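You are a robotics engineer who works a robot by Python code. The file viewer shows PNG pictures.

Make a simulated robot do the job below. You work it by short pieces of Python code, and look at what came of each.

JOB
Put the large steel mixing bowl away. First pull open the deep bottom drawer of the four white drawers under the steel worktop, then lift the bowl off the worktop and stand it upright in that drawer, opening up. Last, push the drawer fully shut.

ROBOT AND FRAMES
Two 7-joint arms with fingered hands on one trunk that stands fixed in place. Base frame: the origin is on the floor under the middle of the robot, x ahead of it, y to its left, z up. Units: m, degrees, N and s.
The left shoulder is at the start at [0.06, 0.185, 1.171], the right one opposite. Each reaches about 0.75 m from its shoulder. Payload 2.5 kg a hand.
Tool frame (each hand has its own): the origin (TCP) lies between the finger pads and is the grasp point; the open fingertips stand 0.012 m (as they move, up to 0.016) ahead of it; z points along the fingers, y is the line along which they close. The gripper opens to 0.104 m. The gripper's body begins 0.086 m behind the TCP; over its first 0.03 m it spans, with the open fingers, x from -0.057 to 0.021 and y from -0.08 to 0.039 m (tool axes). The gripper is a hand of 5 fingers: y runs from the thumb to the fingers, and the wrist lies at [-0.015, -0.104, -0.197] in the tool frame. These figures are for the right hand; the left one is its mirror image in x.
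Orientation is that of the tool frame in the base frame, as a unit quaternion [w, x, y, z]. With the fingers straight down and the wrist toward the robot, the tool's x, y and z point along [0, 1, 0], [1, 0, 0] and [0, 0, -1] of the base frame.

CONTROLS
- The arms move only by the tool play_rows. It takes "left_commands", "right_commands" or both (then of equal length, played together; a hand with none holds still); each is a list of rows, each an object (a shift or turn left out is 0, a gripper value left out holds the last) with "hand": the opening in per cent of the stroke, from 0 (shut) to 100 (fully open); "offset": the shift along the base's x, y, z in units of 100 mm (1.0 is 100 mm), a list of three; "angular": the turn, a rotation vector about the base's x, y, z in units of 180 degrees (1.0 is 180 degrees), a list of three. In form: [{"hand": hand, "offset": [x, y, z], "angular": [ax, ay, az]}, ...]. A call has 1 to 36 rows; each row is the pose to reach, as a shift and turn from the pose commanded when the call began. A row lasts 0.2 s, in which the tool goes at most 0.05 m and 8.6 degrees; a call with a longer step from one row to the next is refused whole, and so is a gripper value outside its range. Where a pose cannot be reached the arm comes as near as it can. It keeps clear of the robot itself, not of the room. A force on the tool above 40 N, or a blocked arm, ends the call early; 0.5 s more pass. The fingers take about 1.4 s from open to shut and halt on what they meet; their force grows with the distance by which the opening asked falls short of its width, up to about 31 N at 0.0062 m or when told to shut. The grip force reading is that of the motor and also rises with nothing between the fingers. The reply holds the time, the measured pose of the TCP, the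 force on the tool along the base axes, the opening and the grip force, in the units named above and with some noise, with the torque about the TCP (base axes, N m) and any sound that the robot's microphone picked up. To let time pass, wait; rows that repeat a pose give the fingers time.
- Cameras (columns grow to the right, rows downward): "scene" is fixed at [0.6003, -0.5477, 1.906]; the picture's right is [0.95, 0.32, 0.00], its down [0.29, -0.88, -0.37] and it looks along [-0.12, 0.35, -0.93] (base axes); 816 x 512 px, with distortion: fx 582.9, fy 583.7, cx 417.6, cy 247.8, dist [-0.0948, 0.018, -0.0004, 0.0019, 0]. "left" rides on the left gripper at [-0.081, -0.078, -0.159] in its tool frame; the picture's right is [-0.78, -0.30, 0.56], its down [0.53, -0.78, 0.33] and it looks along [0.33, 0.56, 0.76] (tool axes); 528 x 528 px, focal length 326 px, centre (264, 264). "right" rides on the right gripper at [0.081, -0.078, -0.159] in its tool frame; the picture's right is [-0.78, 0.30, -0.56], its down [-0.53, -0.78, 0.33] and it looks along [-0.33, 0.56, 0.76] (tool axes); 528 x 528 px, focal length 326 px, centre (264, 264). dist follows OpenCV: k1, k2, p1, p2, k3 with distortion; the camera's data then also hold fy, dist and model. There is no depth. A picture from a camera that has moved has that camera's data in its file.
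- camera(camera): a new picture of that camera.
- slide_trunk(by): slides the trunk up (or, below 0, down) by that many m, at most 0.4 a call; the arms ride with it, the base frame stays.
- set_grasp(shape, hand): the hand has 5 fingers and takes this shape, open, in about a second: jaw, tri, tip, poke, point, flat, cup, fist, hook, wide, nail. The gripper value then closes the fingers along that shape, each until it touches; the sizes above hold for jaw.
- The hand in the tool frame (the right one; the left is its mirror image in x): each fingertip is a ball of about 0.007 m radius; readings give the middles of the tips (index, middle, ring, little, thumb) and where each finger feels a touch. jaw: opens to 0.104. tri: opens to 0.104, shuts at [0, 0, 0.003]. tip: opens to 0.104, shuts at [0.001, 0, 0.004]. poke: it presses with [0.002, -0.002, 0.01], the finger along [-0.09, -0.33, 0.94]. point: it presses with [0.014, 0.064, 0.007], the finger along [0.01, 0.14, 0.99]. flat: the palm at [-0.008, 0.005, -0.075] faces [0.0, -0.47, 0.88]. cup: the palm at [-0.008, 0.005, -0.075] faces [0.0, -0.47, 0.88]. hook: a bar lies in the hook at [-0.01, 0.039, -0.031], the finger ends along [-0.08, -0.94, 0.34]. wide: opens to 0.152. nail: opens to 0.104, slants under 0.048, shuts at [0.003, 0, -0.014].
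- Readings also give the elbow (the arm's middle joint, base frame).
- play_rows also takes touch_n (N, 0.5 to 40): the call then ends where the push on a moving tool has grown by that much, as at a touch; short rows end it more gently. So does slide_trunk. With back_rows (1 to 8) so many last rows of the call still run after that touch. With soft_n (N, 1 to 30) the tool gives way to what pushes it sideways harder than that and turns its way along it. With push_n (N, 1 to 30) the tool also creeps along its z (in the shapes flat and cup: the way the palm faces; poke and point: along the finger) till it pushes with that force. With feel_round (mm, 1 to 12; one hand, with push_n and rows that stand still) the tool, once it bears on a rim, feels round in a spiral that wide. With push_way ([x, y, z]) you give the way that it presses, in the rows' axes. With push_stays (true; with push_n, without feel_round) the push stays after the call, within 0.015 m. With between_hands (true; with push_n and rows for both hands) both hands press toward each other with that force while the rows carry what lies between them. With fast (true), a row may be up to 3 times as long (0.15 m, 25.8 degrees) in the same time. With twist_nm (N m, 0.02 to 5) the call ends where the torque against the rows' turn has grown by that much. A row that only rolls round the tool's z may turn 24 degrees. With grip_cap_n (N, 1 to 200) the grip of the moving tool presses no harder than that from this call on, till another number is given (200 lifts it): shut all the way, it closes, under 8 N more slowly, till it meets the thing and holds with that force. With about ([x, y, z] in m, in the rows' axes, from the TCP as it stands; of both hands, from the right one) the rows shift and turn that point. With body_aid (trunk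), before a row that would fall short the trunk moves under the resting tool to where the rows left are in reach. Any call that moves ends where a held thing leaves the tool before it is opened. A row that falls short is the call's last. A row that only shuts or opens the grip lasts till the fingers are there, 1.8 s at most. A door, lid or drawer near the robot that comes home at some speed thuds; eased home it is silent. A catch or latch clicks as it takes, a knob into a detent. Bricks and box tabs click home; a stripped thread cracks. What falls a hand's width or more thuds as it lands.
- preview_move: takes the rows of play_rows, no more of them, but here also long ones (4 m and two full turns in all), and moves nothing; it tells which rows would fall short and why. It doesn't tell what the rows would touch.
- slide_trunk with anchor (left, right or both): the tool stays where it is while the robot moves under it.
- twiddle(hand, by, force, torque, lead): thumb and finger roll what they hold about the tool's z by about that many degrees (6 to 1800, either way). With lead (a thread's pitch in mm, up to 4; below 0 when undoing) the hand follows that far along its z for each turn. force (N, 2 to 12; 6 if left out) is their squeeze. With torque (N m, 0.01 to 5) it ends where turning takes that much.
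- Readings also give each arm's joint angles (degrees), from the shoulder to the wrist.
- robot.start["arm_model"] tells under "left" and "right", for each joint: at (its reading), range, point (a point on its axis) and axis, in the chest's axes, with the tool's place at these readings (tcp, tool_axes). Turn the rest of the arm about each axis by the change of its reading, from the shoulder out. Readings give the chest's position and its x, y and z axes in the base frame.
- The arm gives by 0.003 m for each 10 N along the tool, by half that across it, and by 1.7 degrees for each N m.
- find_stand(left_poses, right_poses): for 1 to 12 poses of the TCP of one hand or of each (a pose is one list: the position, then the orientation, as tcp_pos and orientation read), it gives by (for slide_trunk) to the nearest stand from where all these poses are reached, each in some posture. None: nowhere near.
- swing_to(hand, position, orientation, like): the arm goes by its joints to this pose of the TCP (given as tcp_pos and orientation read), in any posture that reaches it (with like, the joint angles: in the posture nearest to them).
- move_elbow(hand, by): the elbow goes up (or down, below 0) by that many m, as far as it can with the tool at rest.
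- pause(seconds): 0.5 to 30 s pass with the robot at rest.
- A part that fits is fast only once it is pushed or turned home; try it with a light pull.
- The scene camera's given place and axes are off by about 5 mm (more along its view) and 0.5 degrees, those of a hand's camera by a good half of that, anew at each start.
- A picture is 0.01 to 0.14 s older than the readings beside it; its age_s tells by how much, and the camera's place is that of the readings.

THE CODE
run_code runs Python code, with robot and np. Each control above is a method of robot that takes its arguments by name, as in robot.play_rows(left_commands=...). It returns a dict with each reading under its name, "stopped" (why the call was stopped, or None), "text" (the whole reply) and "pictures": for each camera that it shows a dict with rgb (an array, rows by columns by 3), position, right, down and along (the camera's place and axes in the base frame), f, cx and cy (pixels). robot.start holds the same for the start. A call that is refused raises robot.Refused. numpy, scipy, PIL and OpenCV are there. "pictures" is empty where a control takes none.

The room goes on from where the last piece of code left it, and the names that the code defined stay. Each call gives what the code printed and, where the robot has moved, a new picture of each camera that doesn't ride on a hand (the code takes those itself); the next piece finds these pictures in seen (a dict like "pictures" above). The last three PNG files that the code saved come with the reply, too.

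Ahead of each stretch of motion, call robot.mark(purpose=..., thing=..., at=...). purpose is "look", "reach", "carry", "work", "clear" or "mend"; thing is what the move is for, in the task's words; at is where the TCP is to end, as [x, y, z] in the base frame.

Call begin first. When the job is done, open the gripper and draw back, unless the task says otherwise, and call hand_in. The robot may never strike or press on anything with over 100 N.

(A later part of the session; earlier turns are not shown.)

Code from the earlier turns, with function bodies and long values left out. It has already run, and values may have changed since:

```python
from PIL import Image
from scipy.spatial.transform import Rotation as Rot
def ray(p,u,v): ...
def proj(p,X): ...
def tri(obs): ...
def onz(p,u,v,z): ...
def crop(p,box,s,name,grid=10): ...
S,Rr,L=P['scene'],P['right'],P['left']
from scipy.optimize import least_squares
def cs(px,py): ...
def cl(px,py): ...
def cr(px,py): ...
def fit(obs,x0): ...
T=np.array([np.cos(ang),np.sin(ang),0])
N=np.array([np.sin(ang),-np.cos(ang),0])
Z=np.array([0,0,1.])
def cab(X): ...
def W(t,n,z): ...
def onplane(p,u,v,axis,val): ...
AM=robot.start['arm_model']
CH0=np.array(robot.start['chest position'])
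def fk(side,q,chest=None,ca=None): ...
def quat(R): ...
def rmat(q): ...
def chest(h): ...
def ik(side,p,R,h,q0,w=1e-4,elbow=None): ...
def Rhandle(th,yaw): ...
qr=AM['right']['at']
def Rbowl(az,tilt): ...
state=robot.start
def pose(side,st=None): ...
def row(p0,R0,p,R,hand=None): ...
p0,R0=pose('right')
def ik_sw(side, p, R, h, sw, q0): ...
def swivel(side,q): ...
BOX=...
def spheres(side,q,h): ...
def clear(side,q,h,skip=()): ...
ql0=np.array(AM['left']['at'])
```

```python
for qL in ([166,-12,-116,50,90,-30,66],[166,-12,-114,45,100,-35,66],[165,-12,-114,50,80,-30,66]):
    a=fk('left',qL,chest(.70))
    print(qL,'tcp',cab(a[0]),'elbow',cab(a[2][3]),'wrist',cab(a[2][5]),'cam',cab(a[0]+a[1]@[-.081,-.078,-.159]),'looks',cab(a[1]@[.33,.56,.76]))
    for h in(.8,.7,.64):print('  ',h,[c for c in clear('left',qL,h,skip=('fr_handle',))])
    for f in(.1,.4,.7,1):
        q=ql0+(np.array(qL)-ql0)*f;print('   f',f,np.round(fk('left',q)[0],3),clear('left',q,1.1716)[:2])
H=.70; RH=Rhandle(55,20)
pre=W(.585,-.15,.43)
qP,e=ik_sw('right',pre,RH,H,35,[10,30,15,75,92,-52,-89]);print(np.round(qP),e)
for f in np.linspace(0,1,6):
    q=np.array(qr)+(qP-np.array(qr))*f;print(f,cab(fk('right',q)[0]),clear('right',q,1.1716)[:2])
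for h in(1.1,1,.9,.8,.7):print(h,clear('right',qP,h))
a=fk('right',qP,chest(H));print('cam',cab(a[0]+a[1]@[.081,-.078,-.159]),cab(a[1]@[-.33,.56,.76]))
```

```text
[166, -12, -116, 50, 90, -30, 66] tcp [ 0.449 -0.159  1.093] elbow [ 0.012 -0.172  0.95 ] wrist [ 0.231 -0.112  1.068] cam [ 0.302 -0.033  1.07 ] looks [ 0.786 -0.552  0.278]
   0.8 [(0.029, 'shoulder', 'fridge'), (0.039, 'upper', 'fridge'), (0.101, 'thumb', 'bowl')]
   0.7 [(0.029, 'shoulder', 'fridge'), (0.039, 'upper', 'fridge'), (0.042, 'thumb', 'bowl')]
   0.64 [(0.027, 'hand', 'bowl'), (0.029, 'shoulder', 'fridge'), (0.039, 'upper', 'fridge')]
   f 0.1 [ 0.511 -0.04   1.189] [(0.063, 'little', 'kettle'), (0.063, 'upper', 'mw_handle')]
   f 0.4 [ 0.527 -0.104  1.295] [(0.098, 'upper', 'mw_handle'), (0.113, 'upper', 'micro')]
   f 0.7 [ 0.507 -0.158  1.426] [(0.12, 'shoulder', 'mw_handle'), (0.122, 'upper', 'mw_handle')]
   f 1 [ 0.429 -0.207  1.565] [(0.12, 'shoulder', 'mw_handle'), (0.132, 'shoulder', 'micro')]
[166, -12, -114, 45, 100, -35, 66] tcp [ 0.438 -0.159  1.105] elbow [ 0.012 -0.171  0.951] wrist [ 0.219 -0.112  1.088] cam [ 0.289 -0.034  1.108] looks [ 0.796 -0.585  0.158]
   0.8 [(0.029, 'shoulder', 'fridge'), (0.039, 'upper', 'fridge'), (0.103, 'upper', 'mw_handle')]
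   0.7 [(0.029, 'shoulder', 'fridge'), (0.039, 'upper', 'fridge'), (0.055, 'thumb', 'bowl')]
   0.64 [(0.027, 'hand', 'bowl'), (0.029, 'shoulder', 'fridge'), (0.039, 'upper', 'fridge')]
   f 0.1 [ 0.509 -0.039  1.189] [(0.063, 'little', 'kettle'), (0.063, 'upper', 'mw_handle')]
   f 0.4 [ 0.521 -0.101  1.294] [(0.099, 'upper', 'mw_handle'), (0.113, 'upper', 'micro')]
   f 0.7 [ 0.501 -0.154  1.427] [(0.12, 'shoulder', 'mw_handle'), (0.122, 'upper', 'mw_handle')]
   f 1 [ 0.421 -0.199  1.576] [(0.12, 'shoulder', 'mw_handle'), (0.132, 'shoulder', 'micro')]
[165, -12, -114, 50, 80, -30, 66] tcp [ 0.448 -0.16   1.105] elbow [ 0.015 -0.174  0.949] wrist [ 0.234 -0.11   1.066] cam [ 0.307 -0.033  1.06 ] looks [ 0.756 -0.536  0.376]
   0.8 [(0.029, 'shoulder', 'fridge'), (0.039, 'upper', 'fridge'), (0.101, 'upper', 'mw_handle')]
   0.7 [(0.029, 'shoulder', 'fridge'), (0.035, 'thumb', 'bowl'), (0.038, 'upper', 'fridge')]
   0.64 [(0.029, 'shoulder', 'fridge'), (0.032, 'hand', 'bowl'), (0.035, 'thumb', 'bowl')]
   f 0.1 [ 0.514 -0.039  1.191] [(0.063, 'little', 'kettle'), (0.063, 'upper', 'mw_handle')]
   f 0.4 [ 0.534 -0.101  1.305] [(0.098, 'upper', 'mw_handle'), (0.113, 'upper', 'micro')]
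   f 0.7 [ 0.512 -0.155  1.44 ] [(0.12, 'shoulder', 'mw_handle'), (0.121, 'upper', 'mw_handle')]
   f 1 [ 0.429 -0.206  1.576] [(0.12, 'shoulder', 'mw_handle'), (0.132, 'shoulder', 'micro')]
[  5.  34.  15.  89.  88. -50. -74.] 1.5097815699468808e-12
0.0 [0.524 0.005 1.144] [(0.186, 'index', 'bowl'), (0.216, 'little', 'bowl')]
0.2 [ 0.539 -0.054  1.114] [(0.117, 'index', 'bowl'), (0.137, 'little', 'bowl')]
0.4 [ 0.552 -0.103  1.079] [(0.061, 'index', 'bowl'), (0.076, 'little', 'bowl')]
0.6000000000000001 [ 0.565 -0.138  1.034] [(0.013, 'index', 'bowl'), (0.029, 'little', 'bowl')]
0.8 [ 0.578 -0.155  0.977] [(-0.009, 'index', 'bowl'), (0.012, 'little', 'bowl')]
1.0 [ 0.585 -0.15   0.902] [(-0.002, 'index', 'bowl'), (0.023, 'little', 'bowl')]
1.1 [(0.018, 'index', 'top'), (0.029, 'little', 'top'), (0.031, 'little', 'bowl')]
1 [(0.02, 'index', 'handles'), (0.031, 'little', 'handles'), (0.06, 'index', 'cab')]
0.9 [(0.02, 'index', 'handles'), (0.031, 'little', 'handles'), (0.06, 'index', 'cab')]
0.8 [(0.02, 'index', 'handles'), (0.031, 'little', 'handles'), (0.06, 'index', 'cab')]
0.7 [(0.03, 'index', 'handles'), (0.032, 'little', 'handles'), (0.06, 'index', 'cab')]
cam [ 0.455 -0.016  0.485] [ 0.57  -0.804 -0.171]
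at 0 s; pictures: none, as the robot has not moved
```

```python
qL=[166,-12,-111,40,100,-24,66]
a=fk('left',qL,chest(.70));print(cab(a[0]),cab(a[2][5]))
cl_=[clear('left',qL,h,skip=('fr_handle','fridge')) for h in(.7,.64)];print(cl_)
def show(r,sides=('right',)):
    global state
    state=r
    print('stopped:',r['stopped'],'clock',r.get('clock'),'chest',r.get('chest position'))
    for s in sides:
        print(s,'tcp',r[s+'_tcp_pos'],'cab',cab(r[s+'_tcp_pos']),'F',r[s+'_force'],'Fcab',cab(r[s+'_force']),'M',r[s+'_ft_torque'],'w',r[s+'_grip_width'],'gf',r[s+'_grip_force'],'q',r[s+'_joint angles'])
    for k in r:
        if 'touch' in k or 'sound' in k or 'heard' in k: print(k,r[k])
assert cl_[0][0][0]>.08
a=fk('left',qL)
robot.mark(purpose='clear',thing='left arm, raised clear of the fridge and microwave before the trunk sinks to the bottom drawer',at=[float(x) for x in a[0]])
r=robot.swing_to(hand='left',position=[float(x) for x in a[0]],orientation=[float(x) for x in quat(a[1])],like=[float(x) for x in qL])
show(r,('left','right'));print(r['text'])
```

```text
[ 0.422 -0.115  1.162] [ 0.205 -0.111  1.107]
[[(0.104, 'upper', 'mw_handle'), (0.111, 'thumb', 'bowl'), (0.114, 'hand', 'bowl')], [(0.072, 'hand', 'bowl'), (0.093, 'thumb', 'bowl'), (0.105, 'upper', 'mw_handle')]]
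Traceback (most recent call last):
  File "code14", line 16, in <module>
    r=robot.swing_to(hand='left',position=[float(x) for x in a[0]],orientation=[float(x) for x in quat(a[1])],like=[float(x) for x in qL])
Refused: it found no way there; nothing moved
at 0 s; pictures: scene
```

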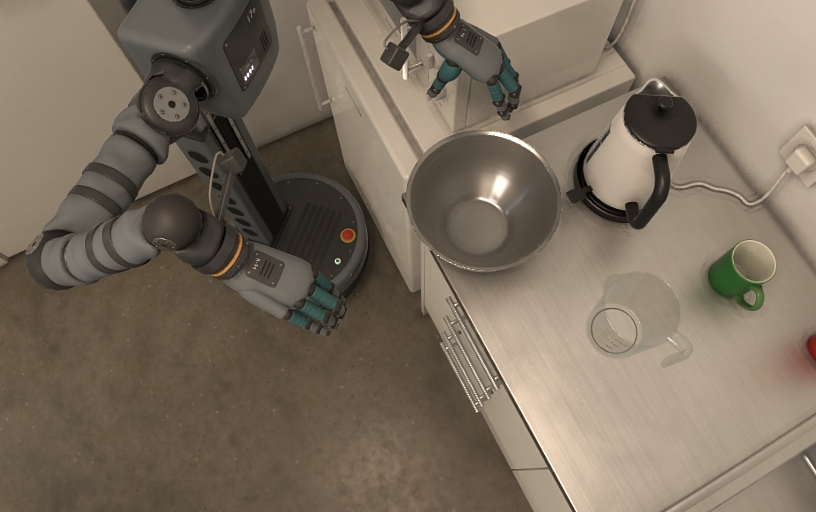

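```python
pl,Rl=pose('left')
def jrows(side,qa,qb,n,p0,R0,h=CH0[2]):
    a0=fk(side,qa,chest(h));off=p0-a0[0]
    out=[]
    for f in np.linspace(0,1,n+1)[1:]:
        a=fk(side,np.array(qa)+(np.array(qb)-np.array(qa))*f,chest(h));out.append(row(p0,R0,a[0]+off*(1-f),a[1]))
    return out
for q in ([166,-12,-111,40,100,-24,66],[164,-5,-120,40,100,-24,66],[164,0,-125,40,100,-24,66],[160,-10,-120,40,100,-24,66],[164,0,-140,30,100,-24,66]):
    t=robot.preview_move(left_commands=jrows('left',ql0,q,12,pl,Rl))['text'];print(q,t.split('\n')[0])
```

```text
[166, -12, -111, 40, 100, -24, 66] every row is in reach
[164, -5, -120, 40, 100, -24, 66] every row is in reach
[164, 0, -125, 40, 100, -24, 66] every row is in reach
[160, -10, -120, 40, 100, -24, 66] every row is in reach
[164, 0, -140, 30, 100, -24, 66] every row is in reach
at 0 s; pictures: scene
```

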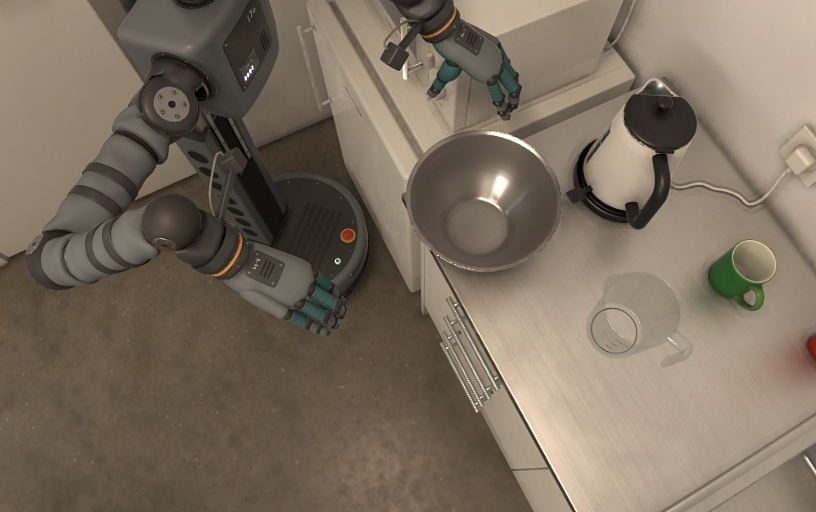

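```python
def upper_clear(q,h):
    lo,hi=map(np.array,BOX['fridge']);m=9
    pts=fk('left',q,chest(h))[2]
    for f in np.linspace(.3,1,15):
        c=pts[1]+(pts[3]-pts[1])*f;c=np.array([c@T,c@N,c[2]])
        m=min(m,np.linalg.norm(np.maximum(np.maximum(lo-c,c-hi),0))-.047)
    return round(m,3)
cands=[[164,-8,-118,40,100,-24,66],[161,-12,-114,38,100,-24,66],[164,-3,-122,42,100,-24,66],[160,-8,-116,38,100,-24,66],[158,-12,-112,36,100,-24,66]]
for q in cands:
    print(q,upper_clear(q,.7),cab(fk('left',q,chest(.7))[0]),clear('left',q,.7,skip=('fr_handle','fridge'))[:2])
for q in cands:
    if upper_clear(q,.7)<.02 or clear('left',q,.7,skip=('fr_handle','fridge'))[0][0]<.05: continue
    a=fk('left',q)
    robot.mark(purpose='clear',thing='left arm, raised clear of the fridge and microwave before the trunk sinks to the bottom drawer',at=[float(x) for x in a[0]])
    try:
        r=robot.swing_to(hand='left',position=[float(x) for x in a[0]],orientation=[float(x) for x in quat(a[1])],like=[float(x) for x in q])
        show(r,('left','right'));print(r['text']);break
    except robot.Refused as e: print(q,e)
```

```text
[164, -8, -118, 40, 100, -24, 66] 0.029 [ 0.416 -0.2    1.17 ] [(0.066, 'thumb', 'bowl'), (0.082, 'upper', 'mw_handle')]
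[161, -12, -114, 38, 100, -24, 66] 0.033 [ 0.446 -0.166  1.143] [(0.063, 'thumb', 'bowl'), (0.075, 'hand', 'bowl')]
[164, -3, -122, 42, 100, -24, 66] 0.017 [ 0.395 -0.26   1.18 ] [(0.064, 'upper', 'mw_handle'), (0.066, 'hand', 'mw_handle')]
[160, -8, -116, 38, 100, -24, 66] 0.02 [ 0.431 -0.217  1.158] [(0.053, 'thumb', 'bowl'), (0.071, 'upper', 'mw_handle')]
[158, -12, -112, 36, 100, -24, 66] 0.027 [ 0.455 -0.177  1.139] [(0.055, 'thumb', 'bowl'), (0.062, 'hand', 'bowl')]
stopped: None clock 2.5 chest [0.0025, -0.0033, 1.1707]
left tcp [0.437, -0.1564, 1.6418] cab [ 0.419 -0.201  1.642] F [0.4, -0.1, -0.4] Fcab [ 0.352 -0.214 -0.4  ] M [0.0, 0.03, 0.02] w 0.1036 gf 0.0 q [161.8, -6.0, -110.1, 41.2, 90.5, -27.0, 67.6]
right tcp [0.3683, -0.3799, 1.1415] cab [0.529 0.005 1.142] F [-0.4, 0.4, 0.9] Fcab [-0.566  0.003  0.9  ] M [0.04, 0.02, 0.03] w 0.1033 gf 0.1 q [47.7, 95.8, -12.3, 109.8, 94.9, -86.6, 18.5]
clock: 2.5
left_tcp_pos: [0.437, -0.1564, 1.6418]
left_orientation: [0.577, 0.669, 0.409, 0.228]
left_force: [0.4, -0.1, -0.4]
left_ft_torque: [0.0, 0.03, 0.02]
left_grip_width: 0.1036
left_grip_force: 0.0
left_shape: jaw
left_fingertips: [[-0.0052, 0.0578, 0.0028], [0.0107, 0.0595, 0.0037], [0.0279, 0.0591, 0.0002], [0.0423, 0.0572, -0.0187], [-0.0004, -0.0593, 0.0019]]
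left_joint angles: [161.8, -6.0, -110.1, 41.2, 90.5, -27.0, 67.6]
left_elbow: [0.151, 0.1378, 1.4228]
right_tcp_pos: [0.3683, -0.3799, 1.1415]
right_orientation: [-0.001, 0.707, 0.707, 0.0]
right_force: [-0.4, 0.4, 0.9]
right_ft_torque: [0.04, 0.02, 0.03]
right_grip_width: 0.1033
right_grip_force: 0.1
right_shape: jaw
right_fingertips: [[0.0066, 0.0578, 0.0037], [-0.0107, 0.0585, 0.0036], [-0.0269, 0.059, 0.0005], [-0.0428, 0.0568, -0.0186], [-0.0002, -0.0588, 0.0019]]
right_joint angles: [47.7, 95.8, -12.3, 109.8, 94.9, -86.6, 18.5]
right_elbow: [0.0569, -0.453, 1.2]
trunk travel left (down, up): [-0.726, 0.124]
chest position: [0.0025, -0.0033, 1.1707]
chest axes: [[1.0, 0.0, -0.0025], [0.0, 1.0, 0.0024], [0.0025, -0.0024, 1.0]]
at 2 s; pictures: scene
```

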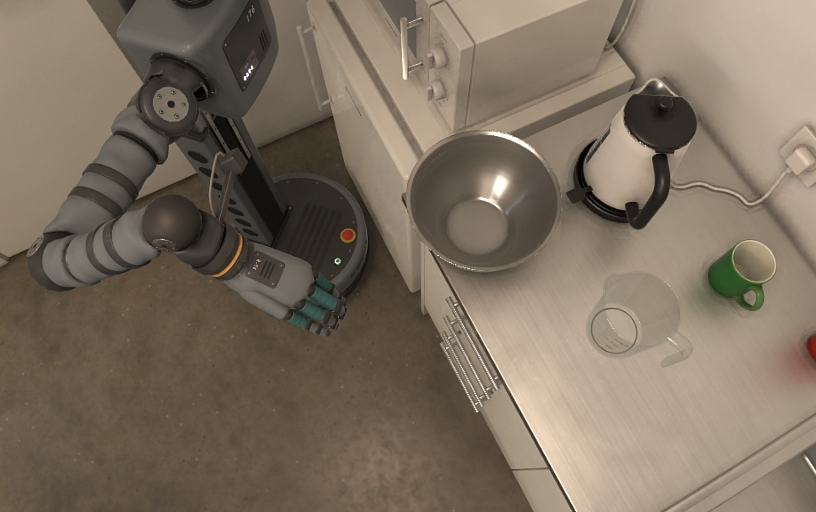

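```python
qLn=state['left_joint angles']
print([ (h,upper_clear(qLn,h),clear('left',qLn,h,skip=('fr_handle','fridge'))[0]) for h in(.8,.75,.72,.7,.67)])
for n in(-.31,-.33,-.35):print('mw handle',cab(onplane(S,403,19,N,n)),cab(onplane(S,405,78,N,n)))
H=.715; dz=state['chest position'][2]-H
pre=W(.575,-.095,.43)
qP,e=ik_sw('right',pre,RH,H,35,[10,30,15,75,92,-52,-89]);print(np.round(qP),e)
qr=state['right_joint angles']
m=9
for f in np.linspace(0,1,11):
    q=np.array(qr)+(qP-np.array(qr))*f;m=min(m,clear('right',q,1.171)[0][0])
print(m,[clear('right',qP,h)[0] for h in(1.1,1,.9,.8,.7)])
assert m>.035
tgt=pre+Z*dz
robot.mark(purpose='reach',thing='handle of the bottom drawer',at=[float(x) for x in tgt])
r=robot.swing_to(hand='right',position=[float(x) for x in tgt],orientation=[float(x) for x in quat(RH)],like=[float(x) for x in qP])
show(r,('left','right'))
def snap(c,name=None,s=2):
    p=robot.camera(camera=c)['pictures'][c]
    if name:
        im=Image.fromarray(p['rgb']);im.resize((im.width*s,im.height*s),Image.LANCZOS).save(name)
    return p
R1=snap('right','r.png')
```

```text
[(0.8, np.float64(0.033), (0.071, 'upper', 'mw_handle')), (0.75, np.float64(0.027), (0.071, 'upper', 'mw_handle')), (0.72, np.float64(0.024), (0.071, 'upper', 'mw_handle')), (0.7, np.float64(0.021), (0.067, 'thumb', 'bowl')), (0.67, np.float64(0.018), (0.039, 'thumb', 'bowl'))]
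mw handle [ 0.216 -0.31   1.209] [ 0.217 -0.31   1.065]
mw handle [ 0.172 -0.33   1.157] [ 0.173 -0.33   1.002]
mw handle [ 0.128 -0.35   1.105] [ 0.129 -0.35   0.939]
[ -3.  33.  26.  91.  93. -57. -81.] 1.555463176360675e-10
0.019 [(0.074, 'index', 'top'), (0.075, 'index', 'handles'), (0.075, 'index', 'handles'), (0.075, 'index', 'handles'), (0.084, 'index', 'handles')]
Traceback (most recent call last):
  File "code17", line 13, in <module>
    assert m>.035
           ^^^^^^
AssertionError
at 2 s; pictures: none, as the robot has not moved
```

```python
BC=np.array([.568,-.106,0])
def bowl_clear(side,q,h):
    out=[]
    for c,r,nm in spheres(side,q,h):
        out.append((round(float(np.hypot(max(np.linalg.norm((c-BC)[:2])-.13,0),max(c[2]-1.037,0,.91-c[2]))-r),3),nm))
    return min(out)
pre=W(.585,-.085,.43)
qP,e=ik_sw('right',pre,RH,H,35,qP)
ms=[]
for f in np.linspace(0,1,11):
    q=np.array(qr)+(qP-np.array(qr))*f;ms.append(min(clear('right',q,1.171,skip=('bowl',))[0][0],bowl_clear('right',q,1.171)[0]))
print(ms)
assert min(ms)>.04
tgt=pre+Z*dz
robot.mark(purpose='reach',thing='handle of the bottom drawer',at=[float(x) for x in tgt])
r=robot.swing_to(hand='right',position=[float(x) for x in tgt],orientation=[float(x) for x in quat(RH)],like=[float(x) for x in qP])
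show(r,('left','right'))
def snap(c,name=None,s=2):
    p=robot.camera(camera=c)['pictures'][c]
    if name:
        im=Image.fromarray(p['rgb']);im.resize((im.width*s,im.height*s),Image.LANCZOS).save(name)
    return p
R1=snap('right','r.png')
```

```text
[0.188, 0.153, 0.122, 0.096, 0.073, 0.054, 0.04, 0.038, 0.046, 0.06, 0.078]
Traceback (most recent call last):
  File "code18", line 14, in <module>
    assert min(ms)>.04
           ^^^^^^^^^^^
AssertionError
at 2 s; pictures: none, as the robot has not moved
```

```python
pre=W(.59,-.07,.43)
qP,e=ik_sw('right',pre,RH,H,35,qP)
tgt=pre+Z*dz
robot.mark(purpose='reach',thing='handle of the bottom drawer',at=[float(x) for x in tgt])
r=robot.swing_to(hand='right',position=[float(x) for x in tgt],orientation=[float(x) for x in quat(RH)],like=[float(x) for x in qP])
print(np.round(qP))
show(r,('left','right'))
def snap(c,name=None,s=2):
    p=robot.camera(camera=c)['pictures'][c]
    if name:
        im=Image.fromarray(p['rgb']);im.resize((im.width*s,im.height*s),Image.LANCZOS).save(name)
    return p
R1=snap('right','r.png')
```

```text
[ -2.  34.  30.  86.  97. -61. -85.]
stopped: None clock 5.2 chest [0.0022, -0.0028, 1.1697]
left tcp [0.4371, -0.1564, 1.6417] cab [ 0.419 -0.201  1.642] F [-1.0, 0.7, 0.8] Fcab [-1.201  0.218  0.8  ] M [0.03, 0.02, 0.03] w 0.1036 gf 0.0 q [162.5, -6.6, -112.3, 40.4, 94.0, -26.2, 66.4]
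right tcp [0.4655, -0.3715, 0.8844] cab [ 0.591 -0.07   0.884] F [0.6, 0.0, -0.1] Fcab [ 0.422 -0.426 -0.1  ] M [-0.01, 0.03, 0.02] w 0.104 gf 0.0 q [-2.7, 33.7, 30.2, 86.6, 96.1, -61.0, -84.6]
at 5 s; pictures: scene, r.png
```

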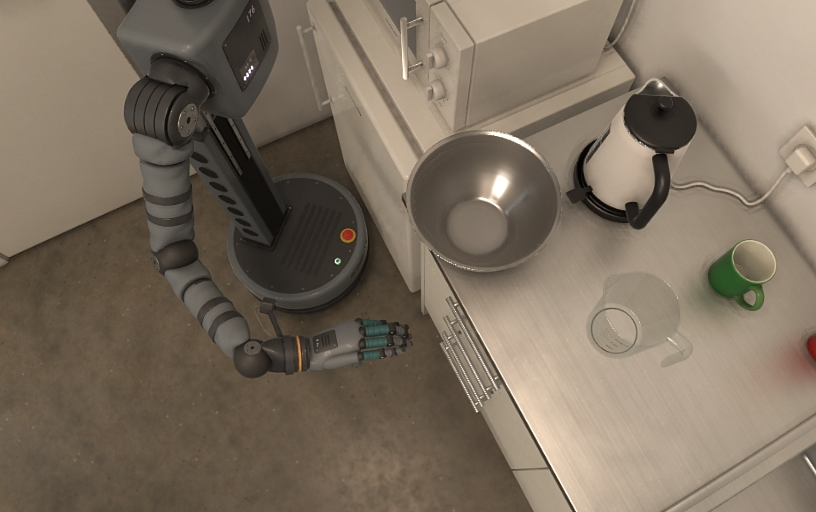

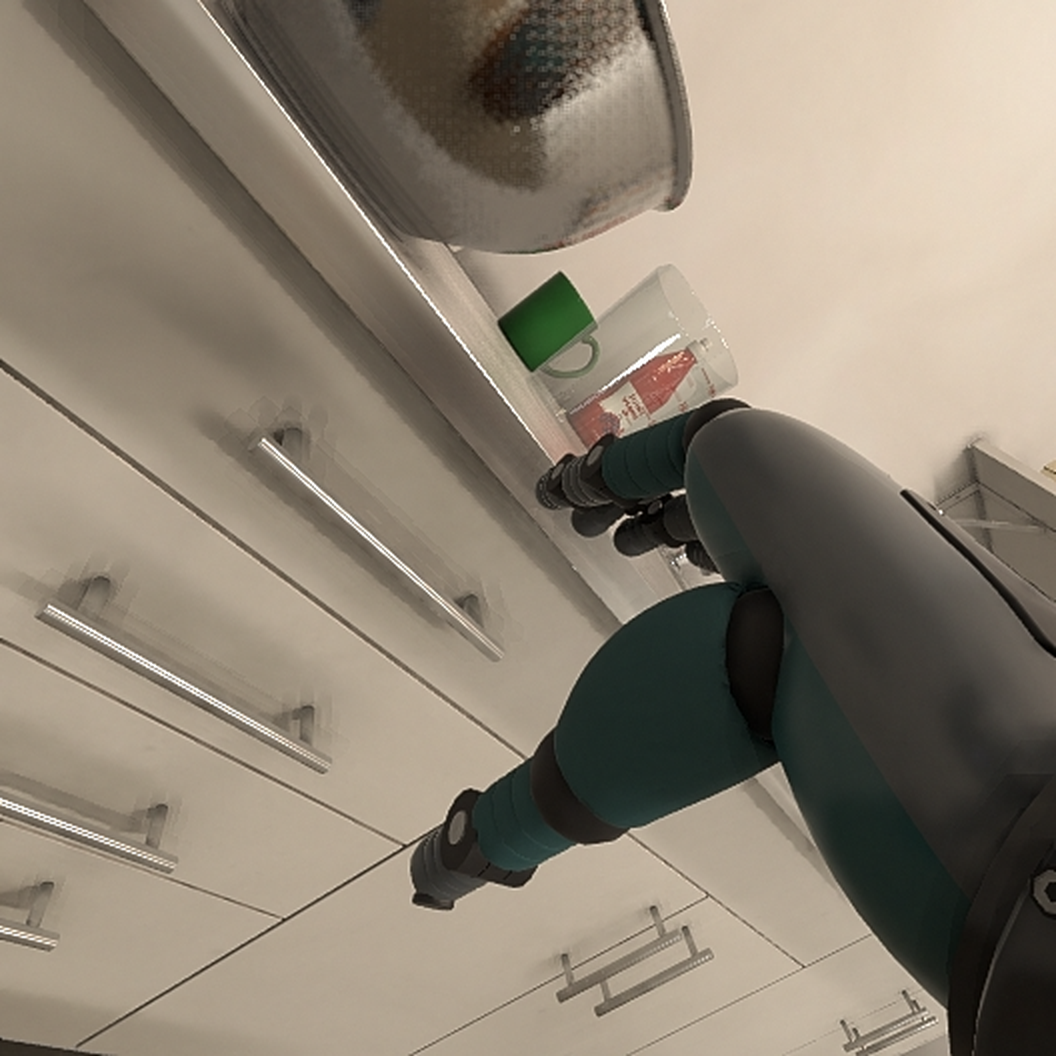

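```python
robot.mark(purpose='reach',thing='handle of the bottom drawer',at=[float(x) for x in pre])
r=robot.slide_trunk(by=-0.25)
show(r,('left','right'))
R2=snap('right','r.png');S2=snap('scene');L2=snap('left','l.png',1)
crop(S2,(190,0,460,220),4,'a.png')
print(proj(S2,fk('left',r['left_joint angles'],r['chest position'])[2]))
```

```text
stopped: None clock 8.8 chest [0.0029, -0.002, 0.9218]
left tcp [0.437, -0.1558, 1.393] cab [ 0.418 -0.201  1.393] F [0.8, 0.4, 0.0] Fcab [ 0.278 -0.85   0.   ] M [0.0, 0.0, -0.01] w 0.1036 gf 0.0 q [162.4, -6.6, -112.0, 40.4, 93.5, -26.3, 66.6]
right tcp [0.4656, -0.3719, 0.6339] cab [ 0.592 -0.069  0.634] F [0.6, -0.2, -0.8] Fcab [ 0.564 -0.286 -0.8  ] M [-0.01, -0.01, 0.01] w 0.104 gf 0.0 q [-2.6, 33.8, 30.2, 86.5, 96.1, -61.2, -84.6]
[[275.30563435  61.03579119]
 [286.754348    39.69649801]
 [288.33407555  19.96697254]
 [292.54909403 -27.11536716]
 [294.05107644 -34.56159017]
 [296.28094318 -20.79246893]
 [316.57529063 -12.47239947]]
at 9 s; pictures: scene, r.png, l.png, a.png
```

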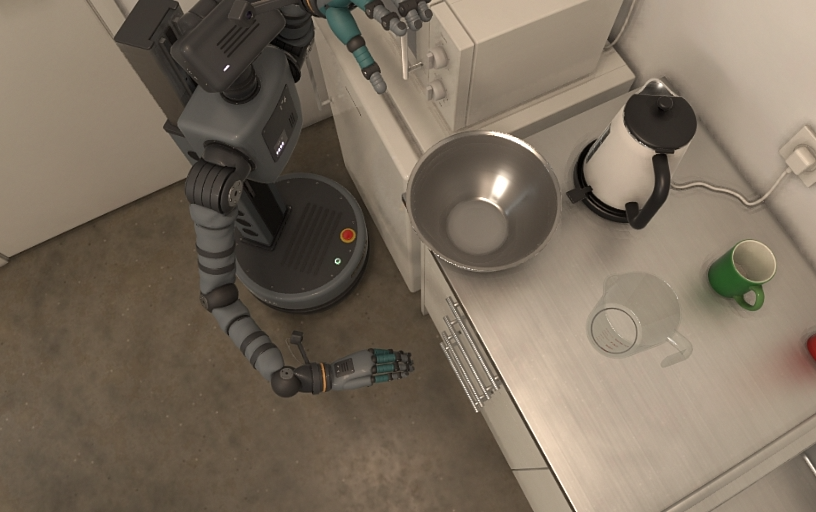

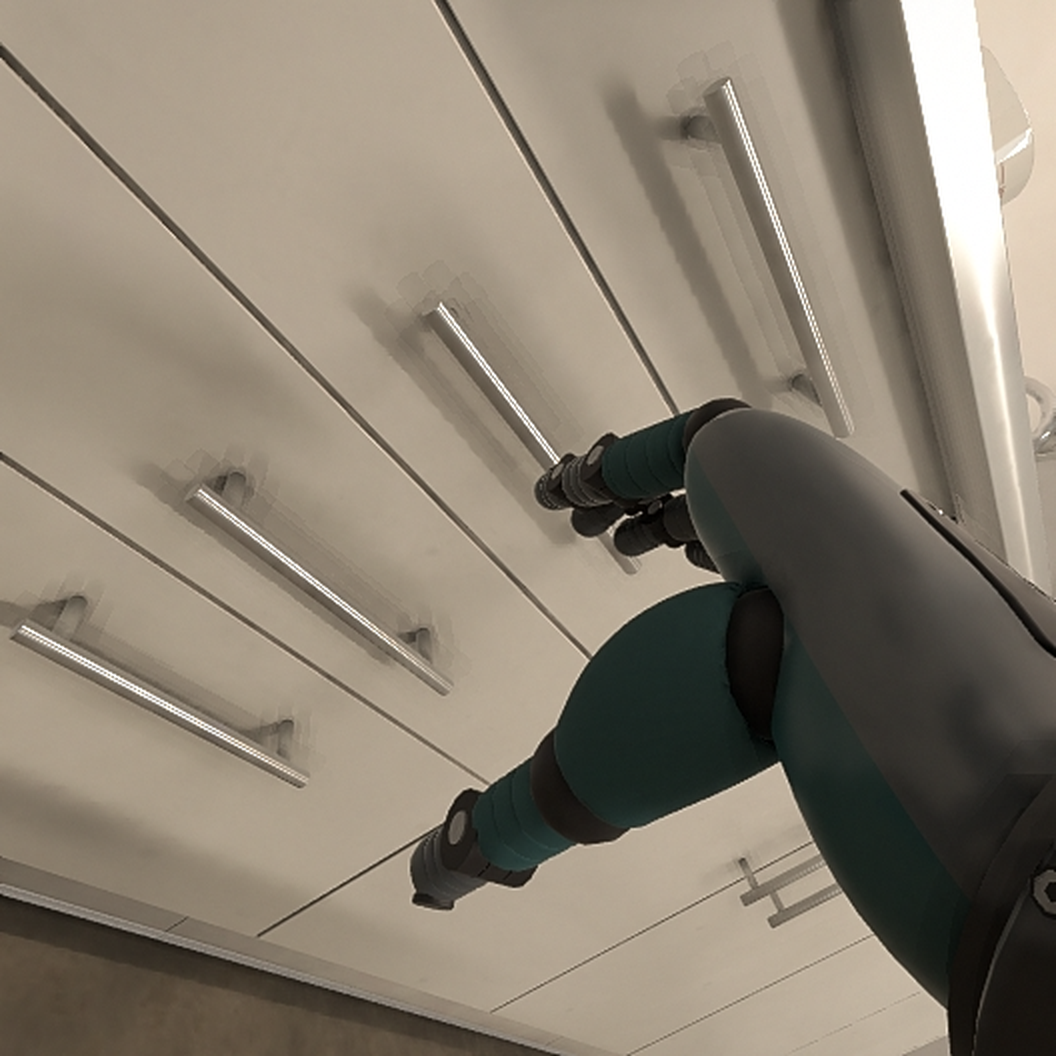

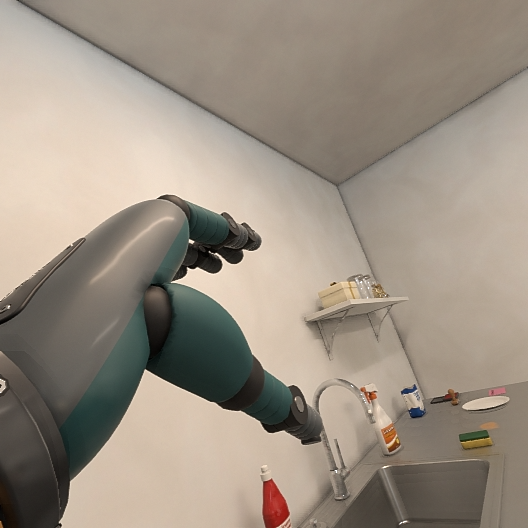

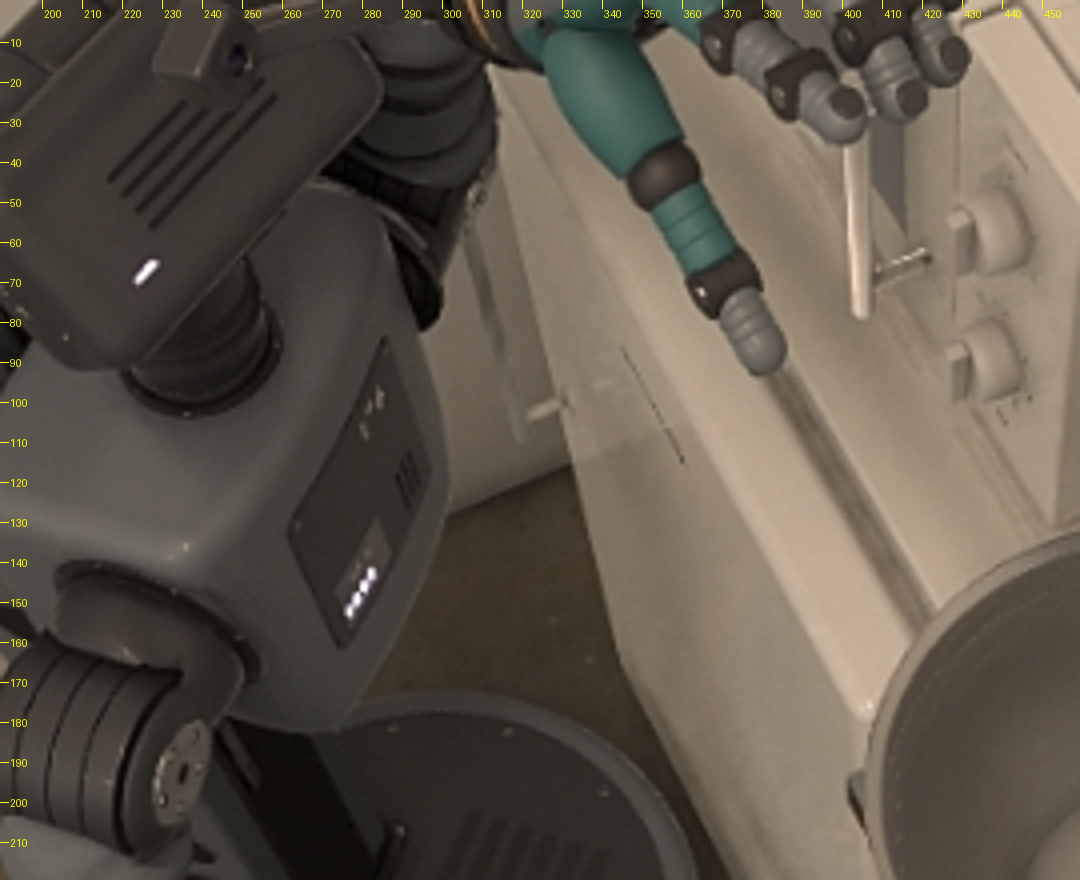

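```python
for q,z in(((313.5,28),.98),((313.5,28),.95),((310,48),.92),((311,15),1.02)):print(q,z,cab(onz(S2,*q,z)))
def h2(x,y): return (x/2-.25,y/2-.25)
print('4L',*[ (cab(X[0]),X[1]) for X in [tri([(Rr,66,288.3),(R2,*h2(17,631))]),tri([(Rr,66,288.3),(R2,*h2(17,631)),(S,440.3,342.2)])]])
print('4R',*[ (cab(X[0]),X[1]) for X in [tri([(Rr,146.2,273.5),(R2,*h2(306,781)),(R1,*h2(55,941))]),tri([(Rr,146.2,273.5),(R2,*h2(306,781)),(R1,*h2(55,941)),(S,476.8,411.6)])]])
X=tri([(Rr,93.5,212.6),(R2,*h2(717,86)),(R1,*h2(259,441))]);print('1L',cab(X[0]),X[1])
X=tri([(Rr,208.3,205.3),(R2,*h2(845,434)),(R1,*h2(499,657))]);print('1R',cab(X[0]),X[1])
X=tri([(Rr,87,228.5),(R1,*h2(98,586))]);print('post base 2L',cab(X[0]),X[1])
X=tri([(Rr,147.5,246),(R1,*h2(158,811)),(R2,*h2(420,637))]);print('post base 3R',cab(X[0]),X[1])
X=tri([(Rr,77.5,255.5),(R2,*h2(234,481))]);print('post base 3L',cab(X[0]),X[1])
X=tri([(Rr,172,274),(R2,*h2(259,937)),(R1,*h2(78,1046))]);print('front bottom right',cab(X[0]),X[1])
# bowl silhouette in R1 -> profile
sil=[(672,208),(640,215),(600,237),(560,250),(530,253),(490,251),(450,244),(410,235)]
for s in sil:
    o,d=ray(R1,*h2(*s));k=-((o-BC)[:2]@d[:2])/(d[:2]@d[:2]);X=o+k*d;print(s,round(np.linalg.norm((X-BC)[:2]),4),round(X[2],4))
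crop(R1,(180,0,380,150),6,'a.png')
```

```text
(313.5, 28) 0.98 [-0.04  -0.225  0.98 ]
(313.5, 28) 0.95 [-0.068 -0.231  0.95 ]
(310, 48) 0.92 [-0.047 -0.209  0.92 ]
(311, 15) 1.02 [-0.037 -0.225  1.02 ]
4L (array([ 0.542, -0.237,  0.38 ]), [0.0004, 0.0004]) (array([ 0.542, -0.24 ,  0.377]), [0.002, 0.0008, 0.002])
4R (array([ 0.744, -0.234,  0.385]), [0.001, 0.0006, 0.0013]) (array([ 0.746, -0.238,  0.381]), [0.0018, 0.002, 0.0029, 0.0051])
1L [ 0.543 -0.232  0.806] [0.0012, 0.0013, 0.002]
1R [ 0.745 -0.233  0.804] [0.0018, 0.0012, 0.0023]
post base 2L [ 0.565 -0.278  0.647] [0.0004, 0.0004]
post base 3R [ 0.725 -0.273  0.506] [0.002, 0.0026, 0.0012]
post base 3L [ 0.561 -0.274  0.509] [0.0004, 0.0004]
front bottom right [ 0.925 -0.277  0.142] [0.0014, 0.0008, 0.0021]
(672, 208) 0.1281 1.0331
(640, 215) 0.1212 1.0182
(600, 237) 0.1177 0.9955
(560, 250) 0.1106 0.9748
(530, 253) 0.1024 0.9609
(490, 251) 0.0891 0.944
(450, 244) 0.0738 0.9286
(410, 235) 0.0579 0.9138
at 9 s; pictures: a.png
```

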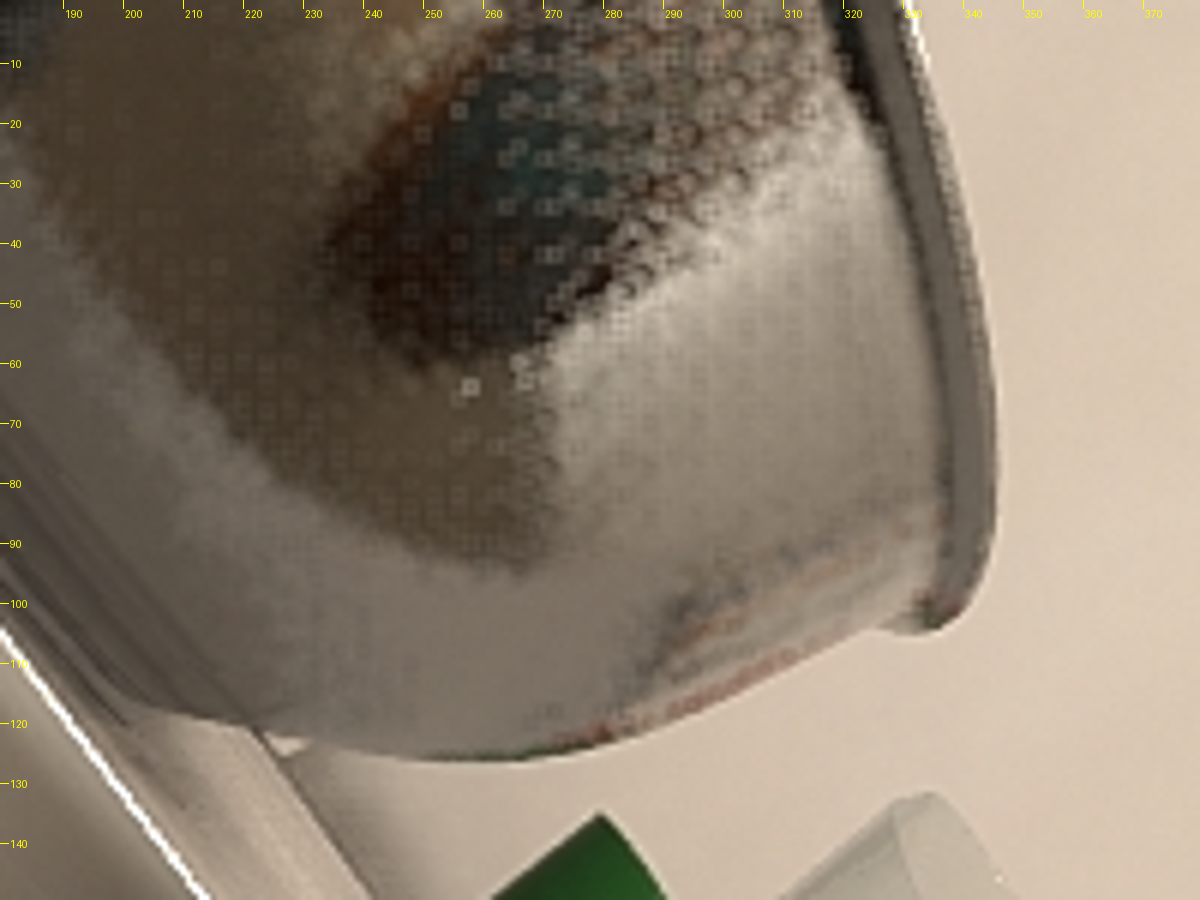

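```python
r=robot.slide_trunk(by=-0.205)
show(r,('left','right'))
R3=snap('right','r.png');S3=snap('scene')
crop(S3,(230,0,500,220),4,'a.png')
print(upper_clear(r['left_joint angles'],r['chest position'][2]))
```

```text
stopped: None clock 11.7 chest [0.0027, -0.0019, 0.7154]
left tcp [0.4347, -0.1559, 1.1877] cab [ 0.417 -0.199  1.188] F [-0.3, -0.9, -0.2] Fcab [ 0.429  0.846 -0.2  ] M [-0.02, 0.02, -0.02] w 0.1036 gf 0.0 q [162.5, -6.8, -112.4, 40.1, 94.2, -26.2, 66.3]
right tcp [0.4651, -0.3713, 0.4313] cab [ 0.591 -0.069  0.431] F [0.5, -0.3, -0.5] Fcab [ 0.565 -0.144 -0.5  ] M [0.0, -0.03, -0.02] w 0.104 gf 0.1 q [-2.5, 33.9, 30.1, 86.5, 96.1, -61.1, -84.5]
0.026
at 12 s; pictures: scene, r.png, a.png
```

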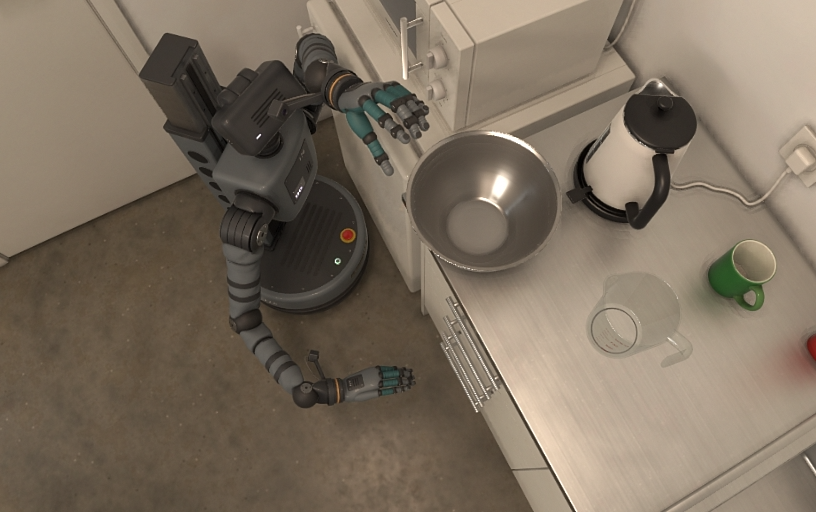

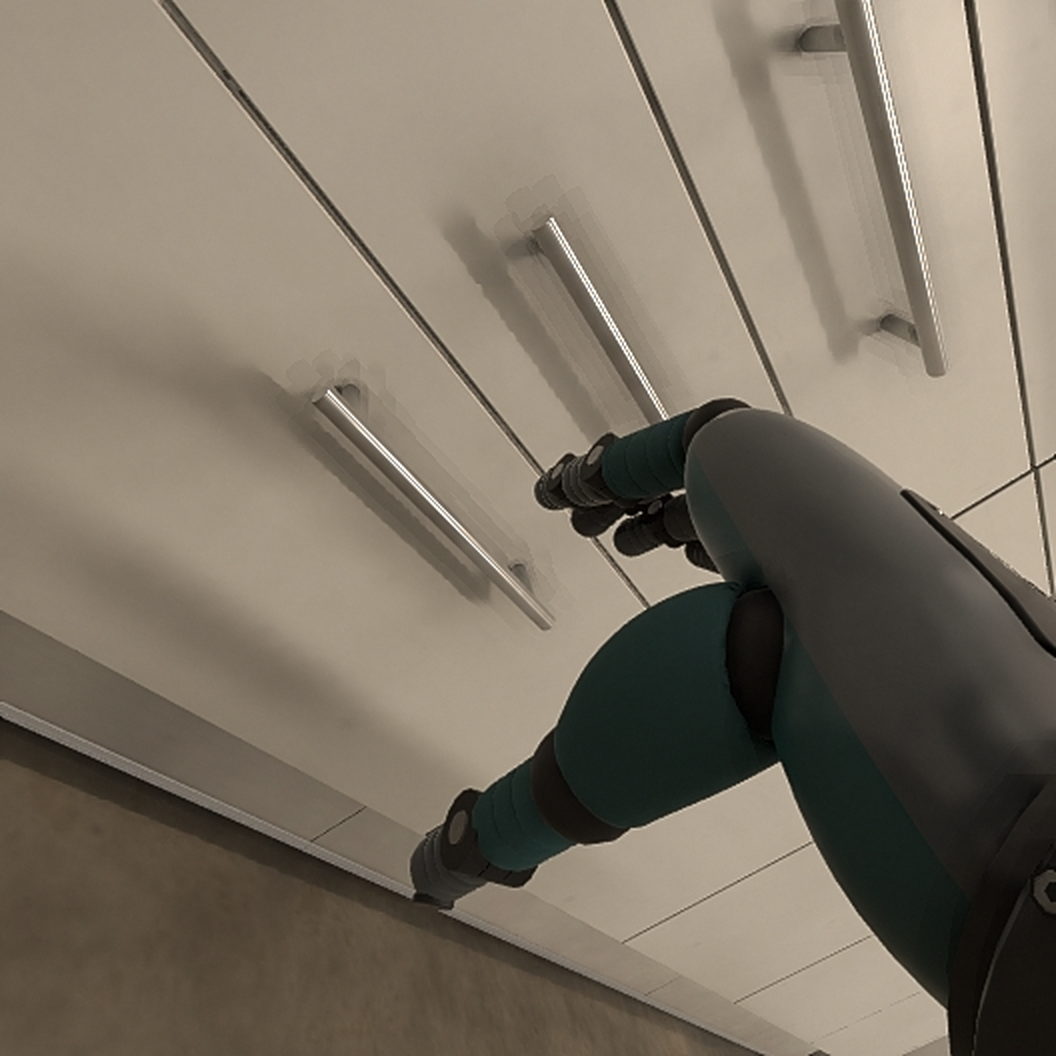

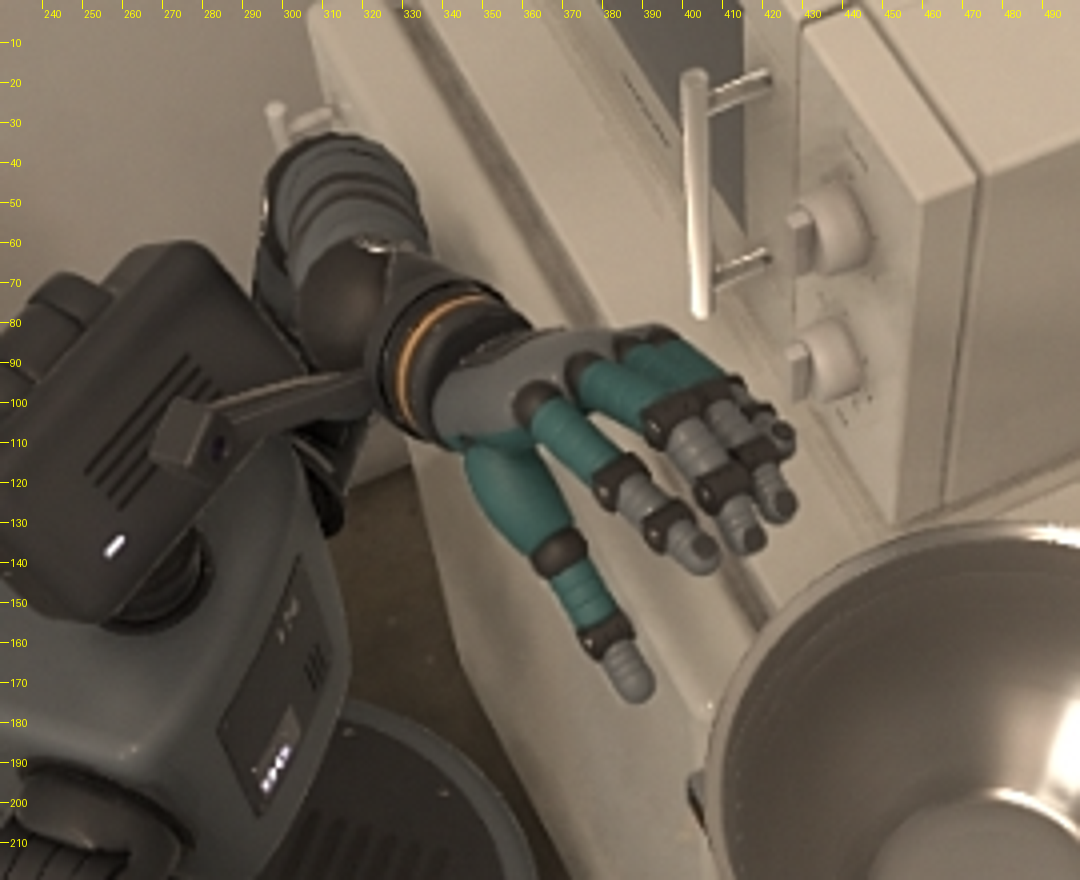

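```python
crop(R3,(140,170,300,330),6,'a.png')
obs={ # name: list of (camera kind, picture, u, v)
'1L':[('s',S,447.2,297.0),('r',Rr,93.5,212.6),('r',R2,*h2(717,86)),('r',R1,*h2(259,441))],
'1R':[('s',S,497.6,388.8),('r',Rr,208.3,205.3),('r',R2,*h2(845,434)),('r',R1,*h2(499,657))],
'2L':[('s',S,444.7,315.7),('r',Rr,80.5,248.3),('r',R2,*h2(433,309)),('r',R1,*h2(43,611))],
'2R':[('s',S,488.5,398.7),('r',Rr,180.3,236),('r',R2,*h2(634,571)),('r',R1,*h2(328,767)),('r',R3,*h2(937,373))],
'3L':[('s',S,442.3,331.3),('r',Rr,71.5,272.5),('r',R2,*h2(194,492)),('r',R3,*h2(543,226))],
'3R':[('s',S,481.6,406.3),('r',Rr,159.5,258.5),('r',R2,*h2(449,690)),('r',R1,*h2(176,864))],
'4L':[('s',S,440.3,342.2),('r',Rr,66,288.3),('r',R2,*h2(17,631)),('r',R3,*h2(321,396))],
'4R':[('s',S,476.8,411.6),('r',Rr,146.2,273.5),('r',R2,*h2(306,781)),('r',R1,*h2(55,941)),('r',R3,*h2(548,625))],
'p2R':[('r',Rr,166.5,221.5),('r',R1,*h2(305,714)),('r',R3,*h2(886,322))],
'p2L':[('r',Rr,87,228.5),('r',R1,*h2(98,586)),('r',R3,*h2(808,39))],
'p4L':[('r',R2,*h2(76,606)),('r',R3,*h2(348,392))],
}
def adj(p,d):
    M=np.stack([p['right'],p['down'],p['along']],1);q=dict(p)
    M2=M@Rot.from_rotvec(d[3:]).as_matrix()
    q['position']=p['position']+M@d[:3];q['right'],q['down'],q['along']=M2.T
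    return q
names=list(obs)
x0=np.r_[np.zeros(12),np.concatenate([tri([o[1:] for o in obs[k]])[0] for k in names])]
def res(x):
    d={'s':x[:6],'r':x[6:12]};r=[x[:3]/.004,x[3:6]/.006,x[6:9]/.002,x[9:12]/.0035]
    for i,k in enumerate(names):
        X=x[12+3*i:15+3*i]
        for c,p,u,v in obs[k]: r.append((proj(adj(p,d[c]),X)[0]-[u,v])/.8)
    return np.concatenate(r)
s=least_squares(res,x0);DS,DR=s.x[:6],s.x[6:12]
print(np.round(DS,4),np.round(DR,4),np.sqrt(np.mean(s.fun[12:]**2)))
for i,k in enumerate(names):
    X=s.x[12+3*i:15+3*i];print(k,np.round([X@T,X@N,X[2]],4))
print(robot.camera(camera='right').keys())
```

```text
[-0.0019  0.0042 -0.0009 -0.0014 -0.0036  0.003 ] [ 0.0004  0.0007  0.0038 -0.0031  0.0029  0.0018] 0.7490449444927311
1L [ 0.5462 -0.2308  0.8058]
1R [ 0.7469 -0.2313  0.804 ]
2L [ 0.5461 -0.2305  0.6593]
2R [ 0.7468 -0.2317  0.6579]
3L [ 0.5461 -0.2319  0.5134]
3R [ 0.7463 -0.232   0.5134]
4L [ 0.545  -0.23    0.3895]
4R [ 0.7454 -0.2318  0.3889]
p2R [ 0.7246 -0.2673  0.6571]
p2L [ 0.5651 -0.2677  0.658 ]
p4L [ 0.5628 -0.2649  0.3902]
dict_keys(['stopped', 'text', 'taken', 'pictures'])
at 12 s; pictures: a.png
```

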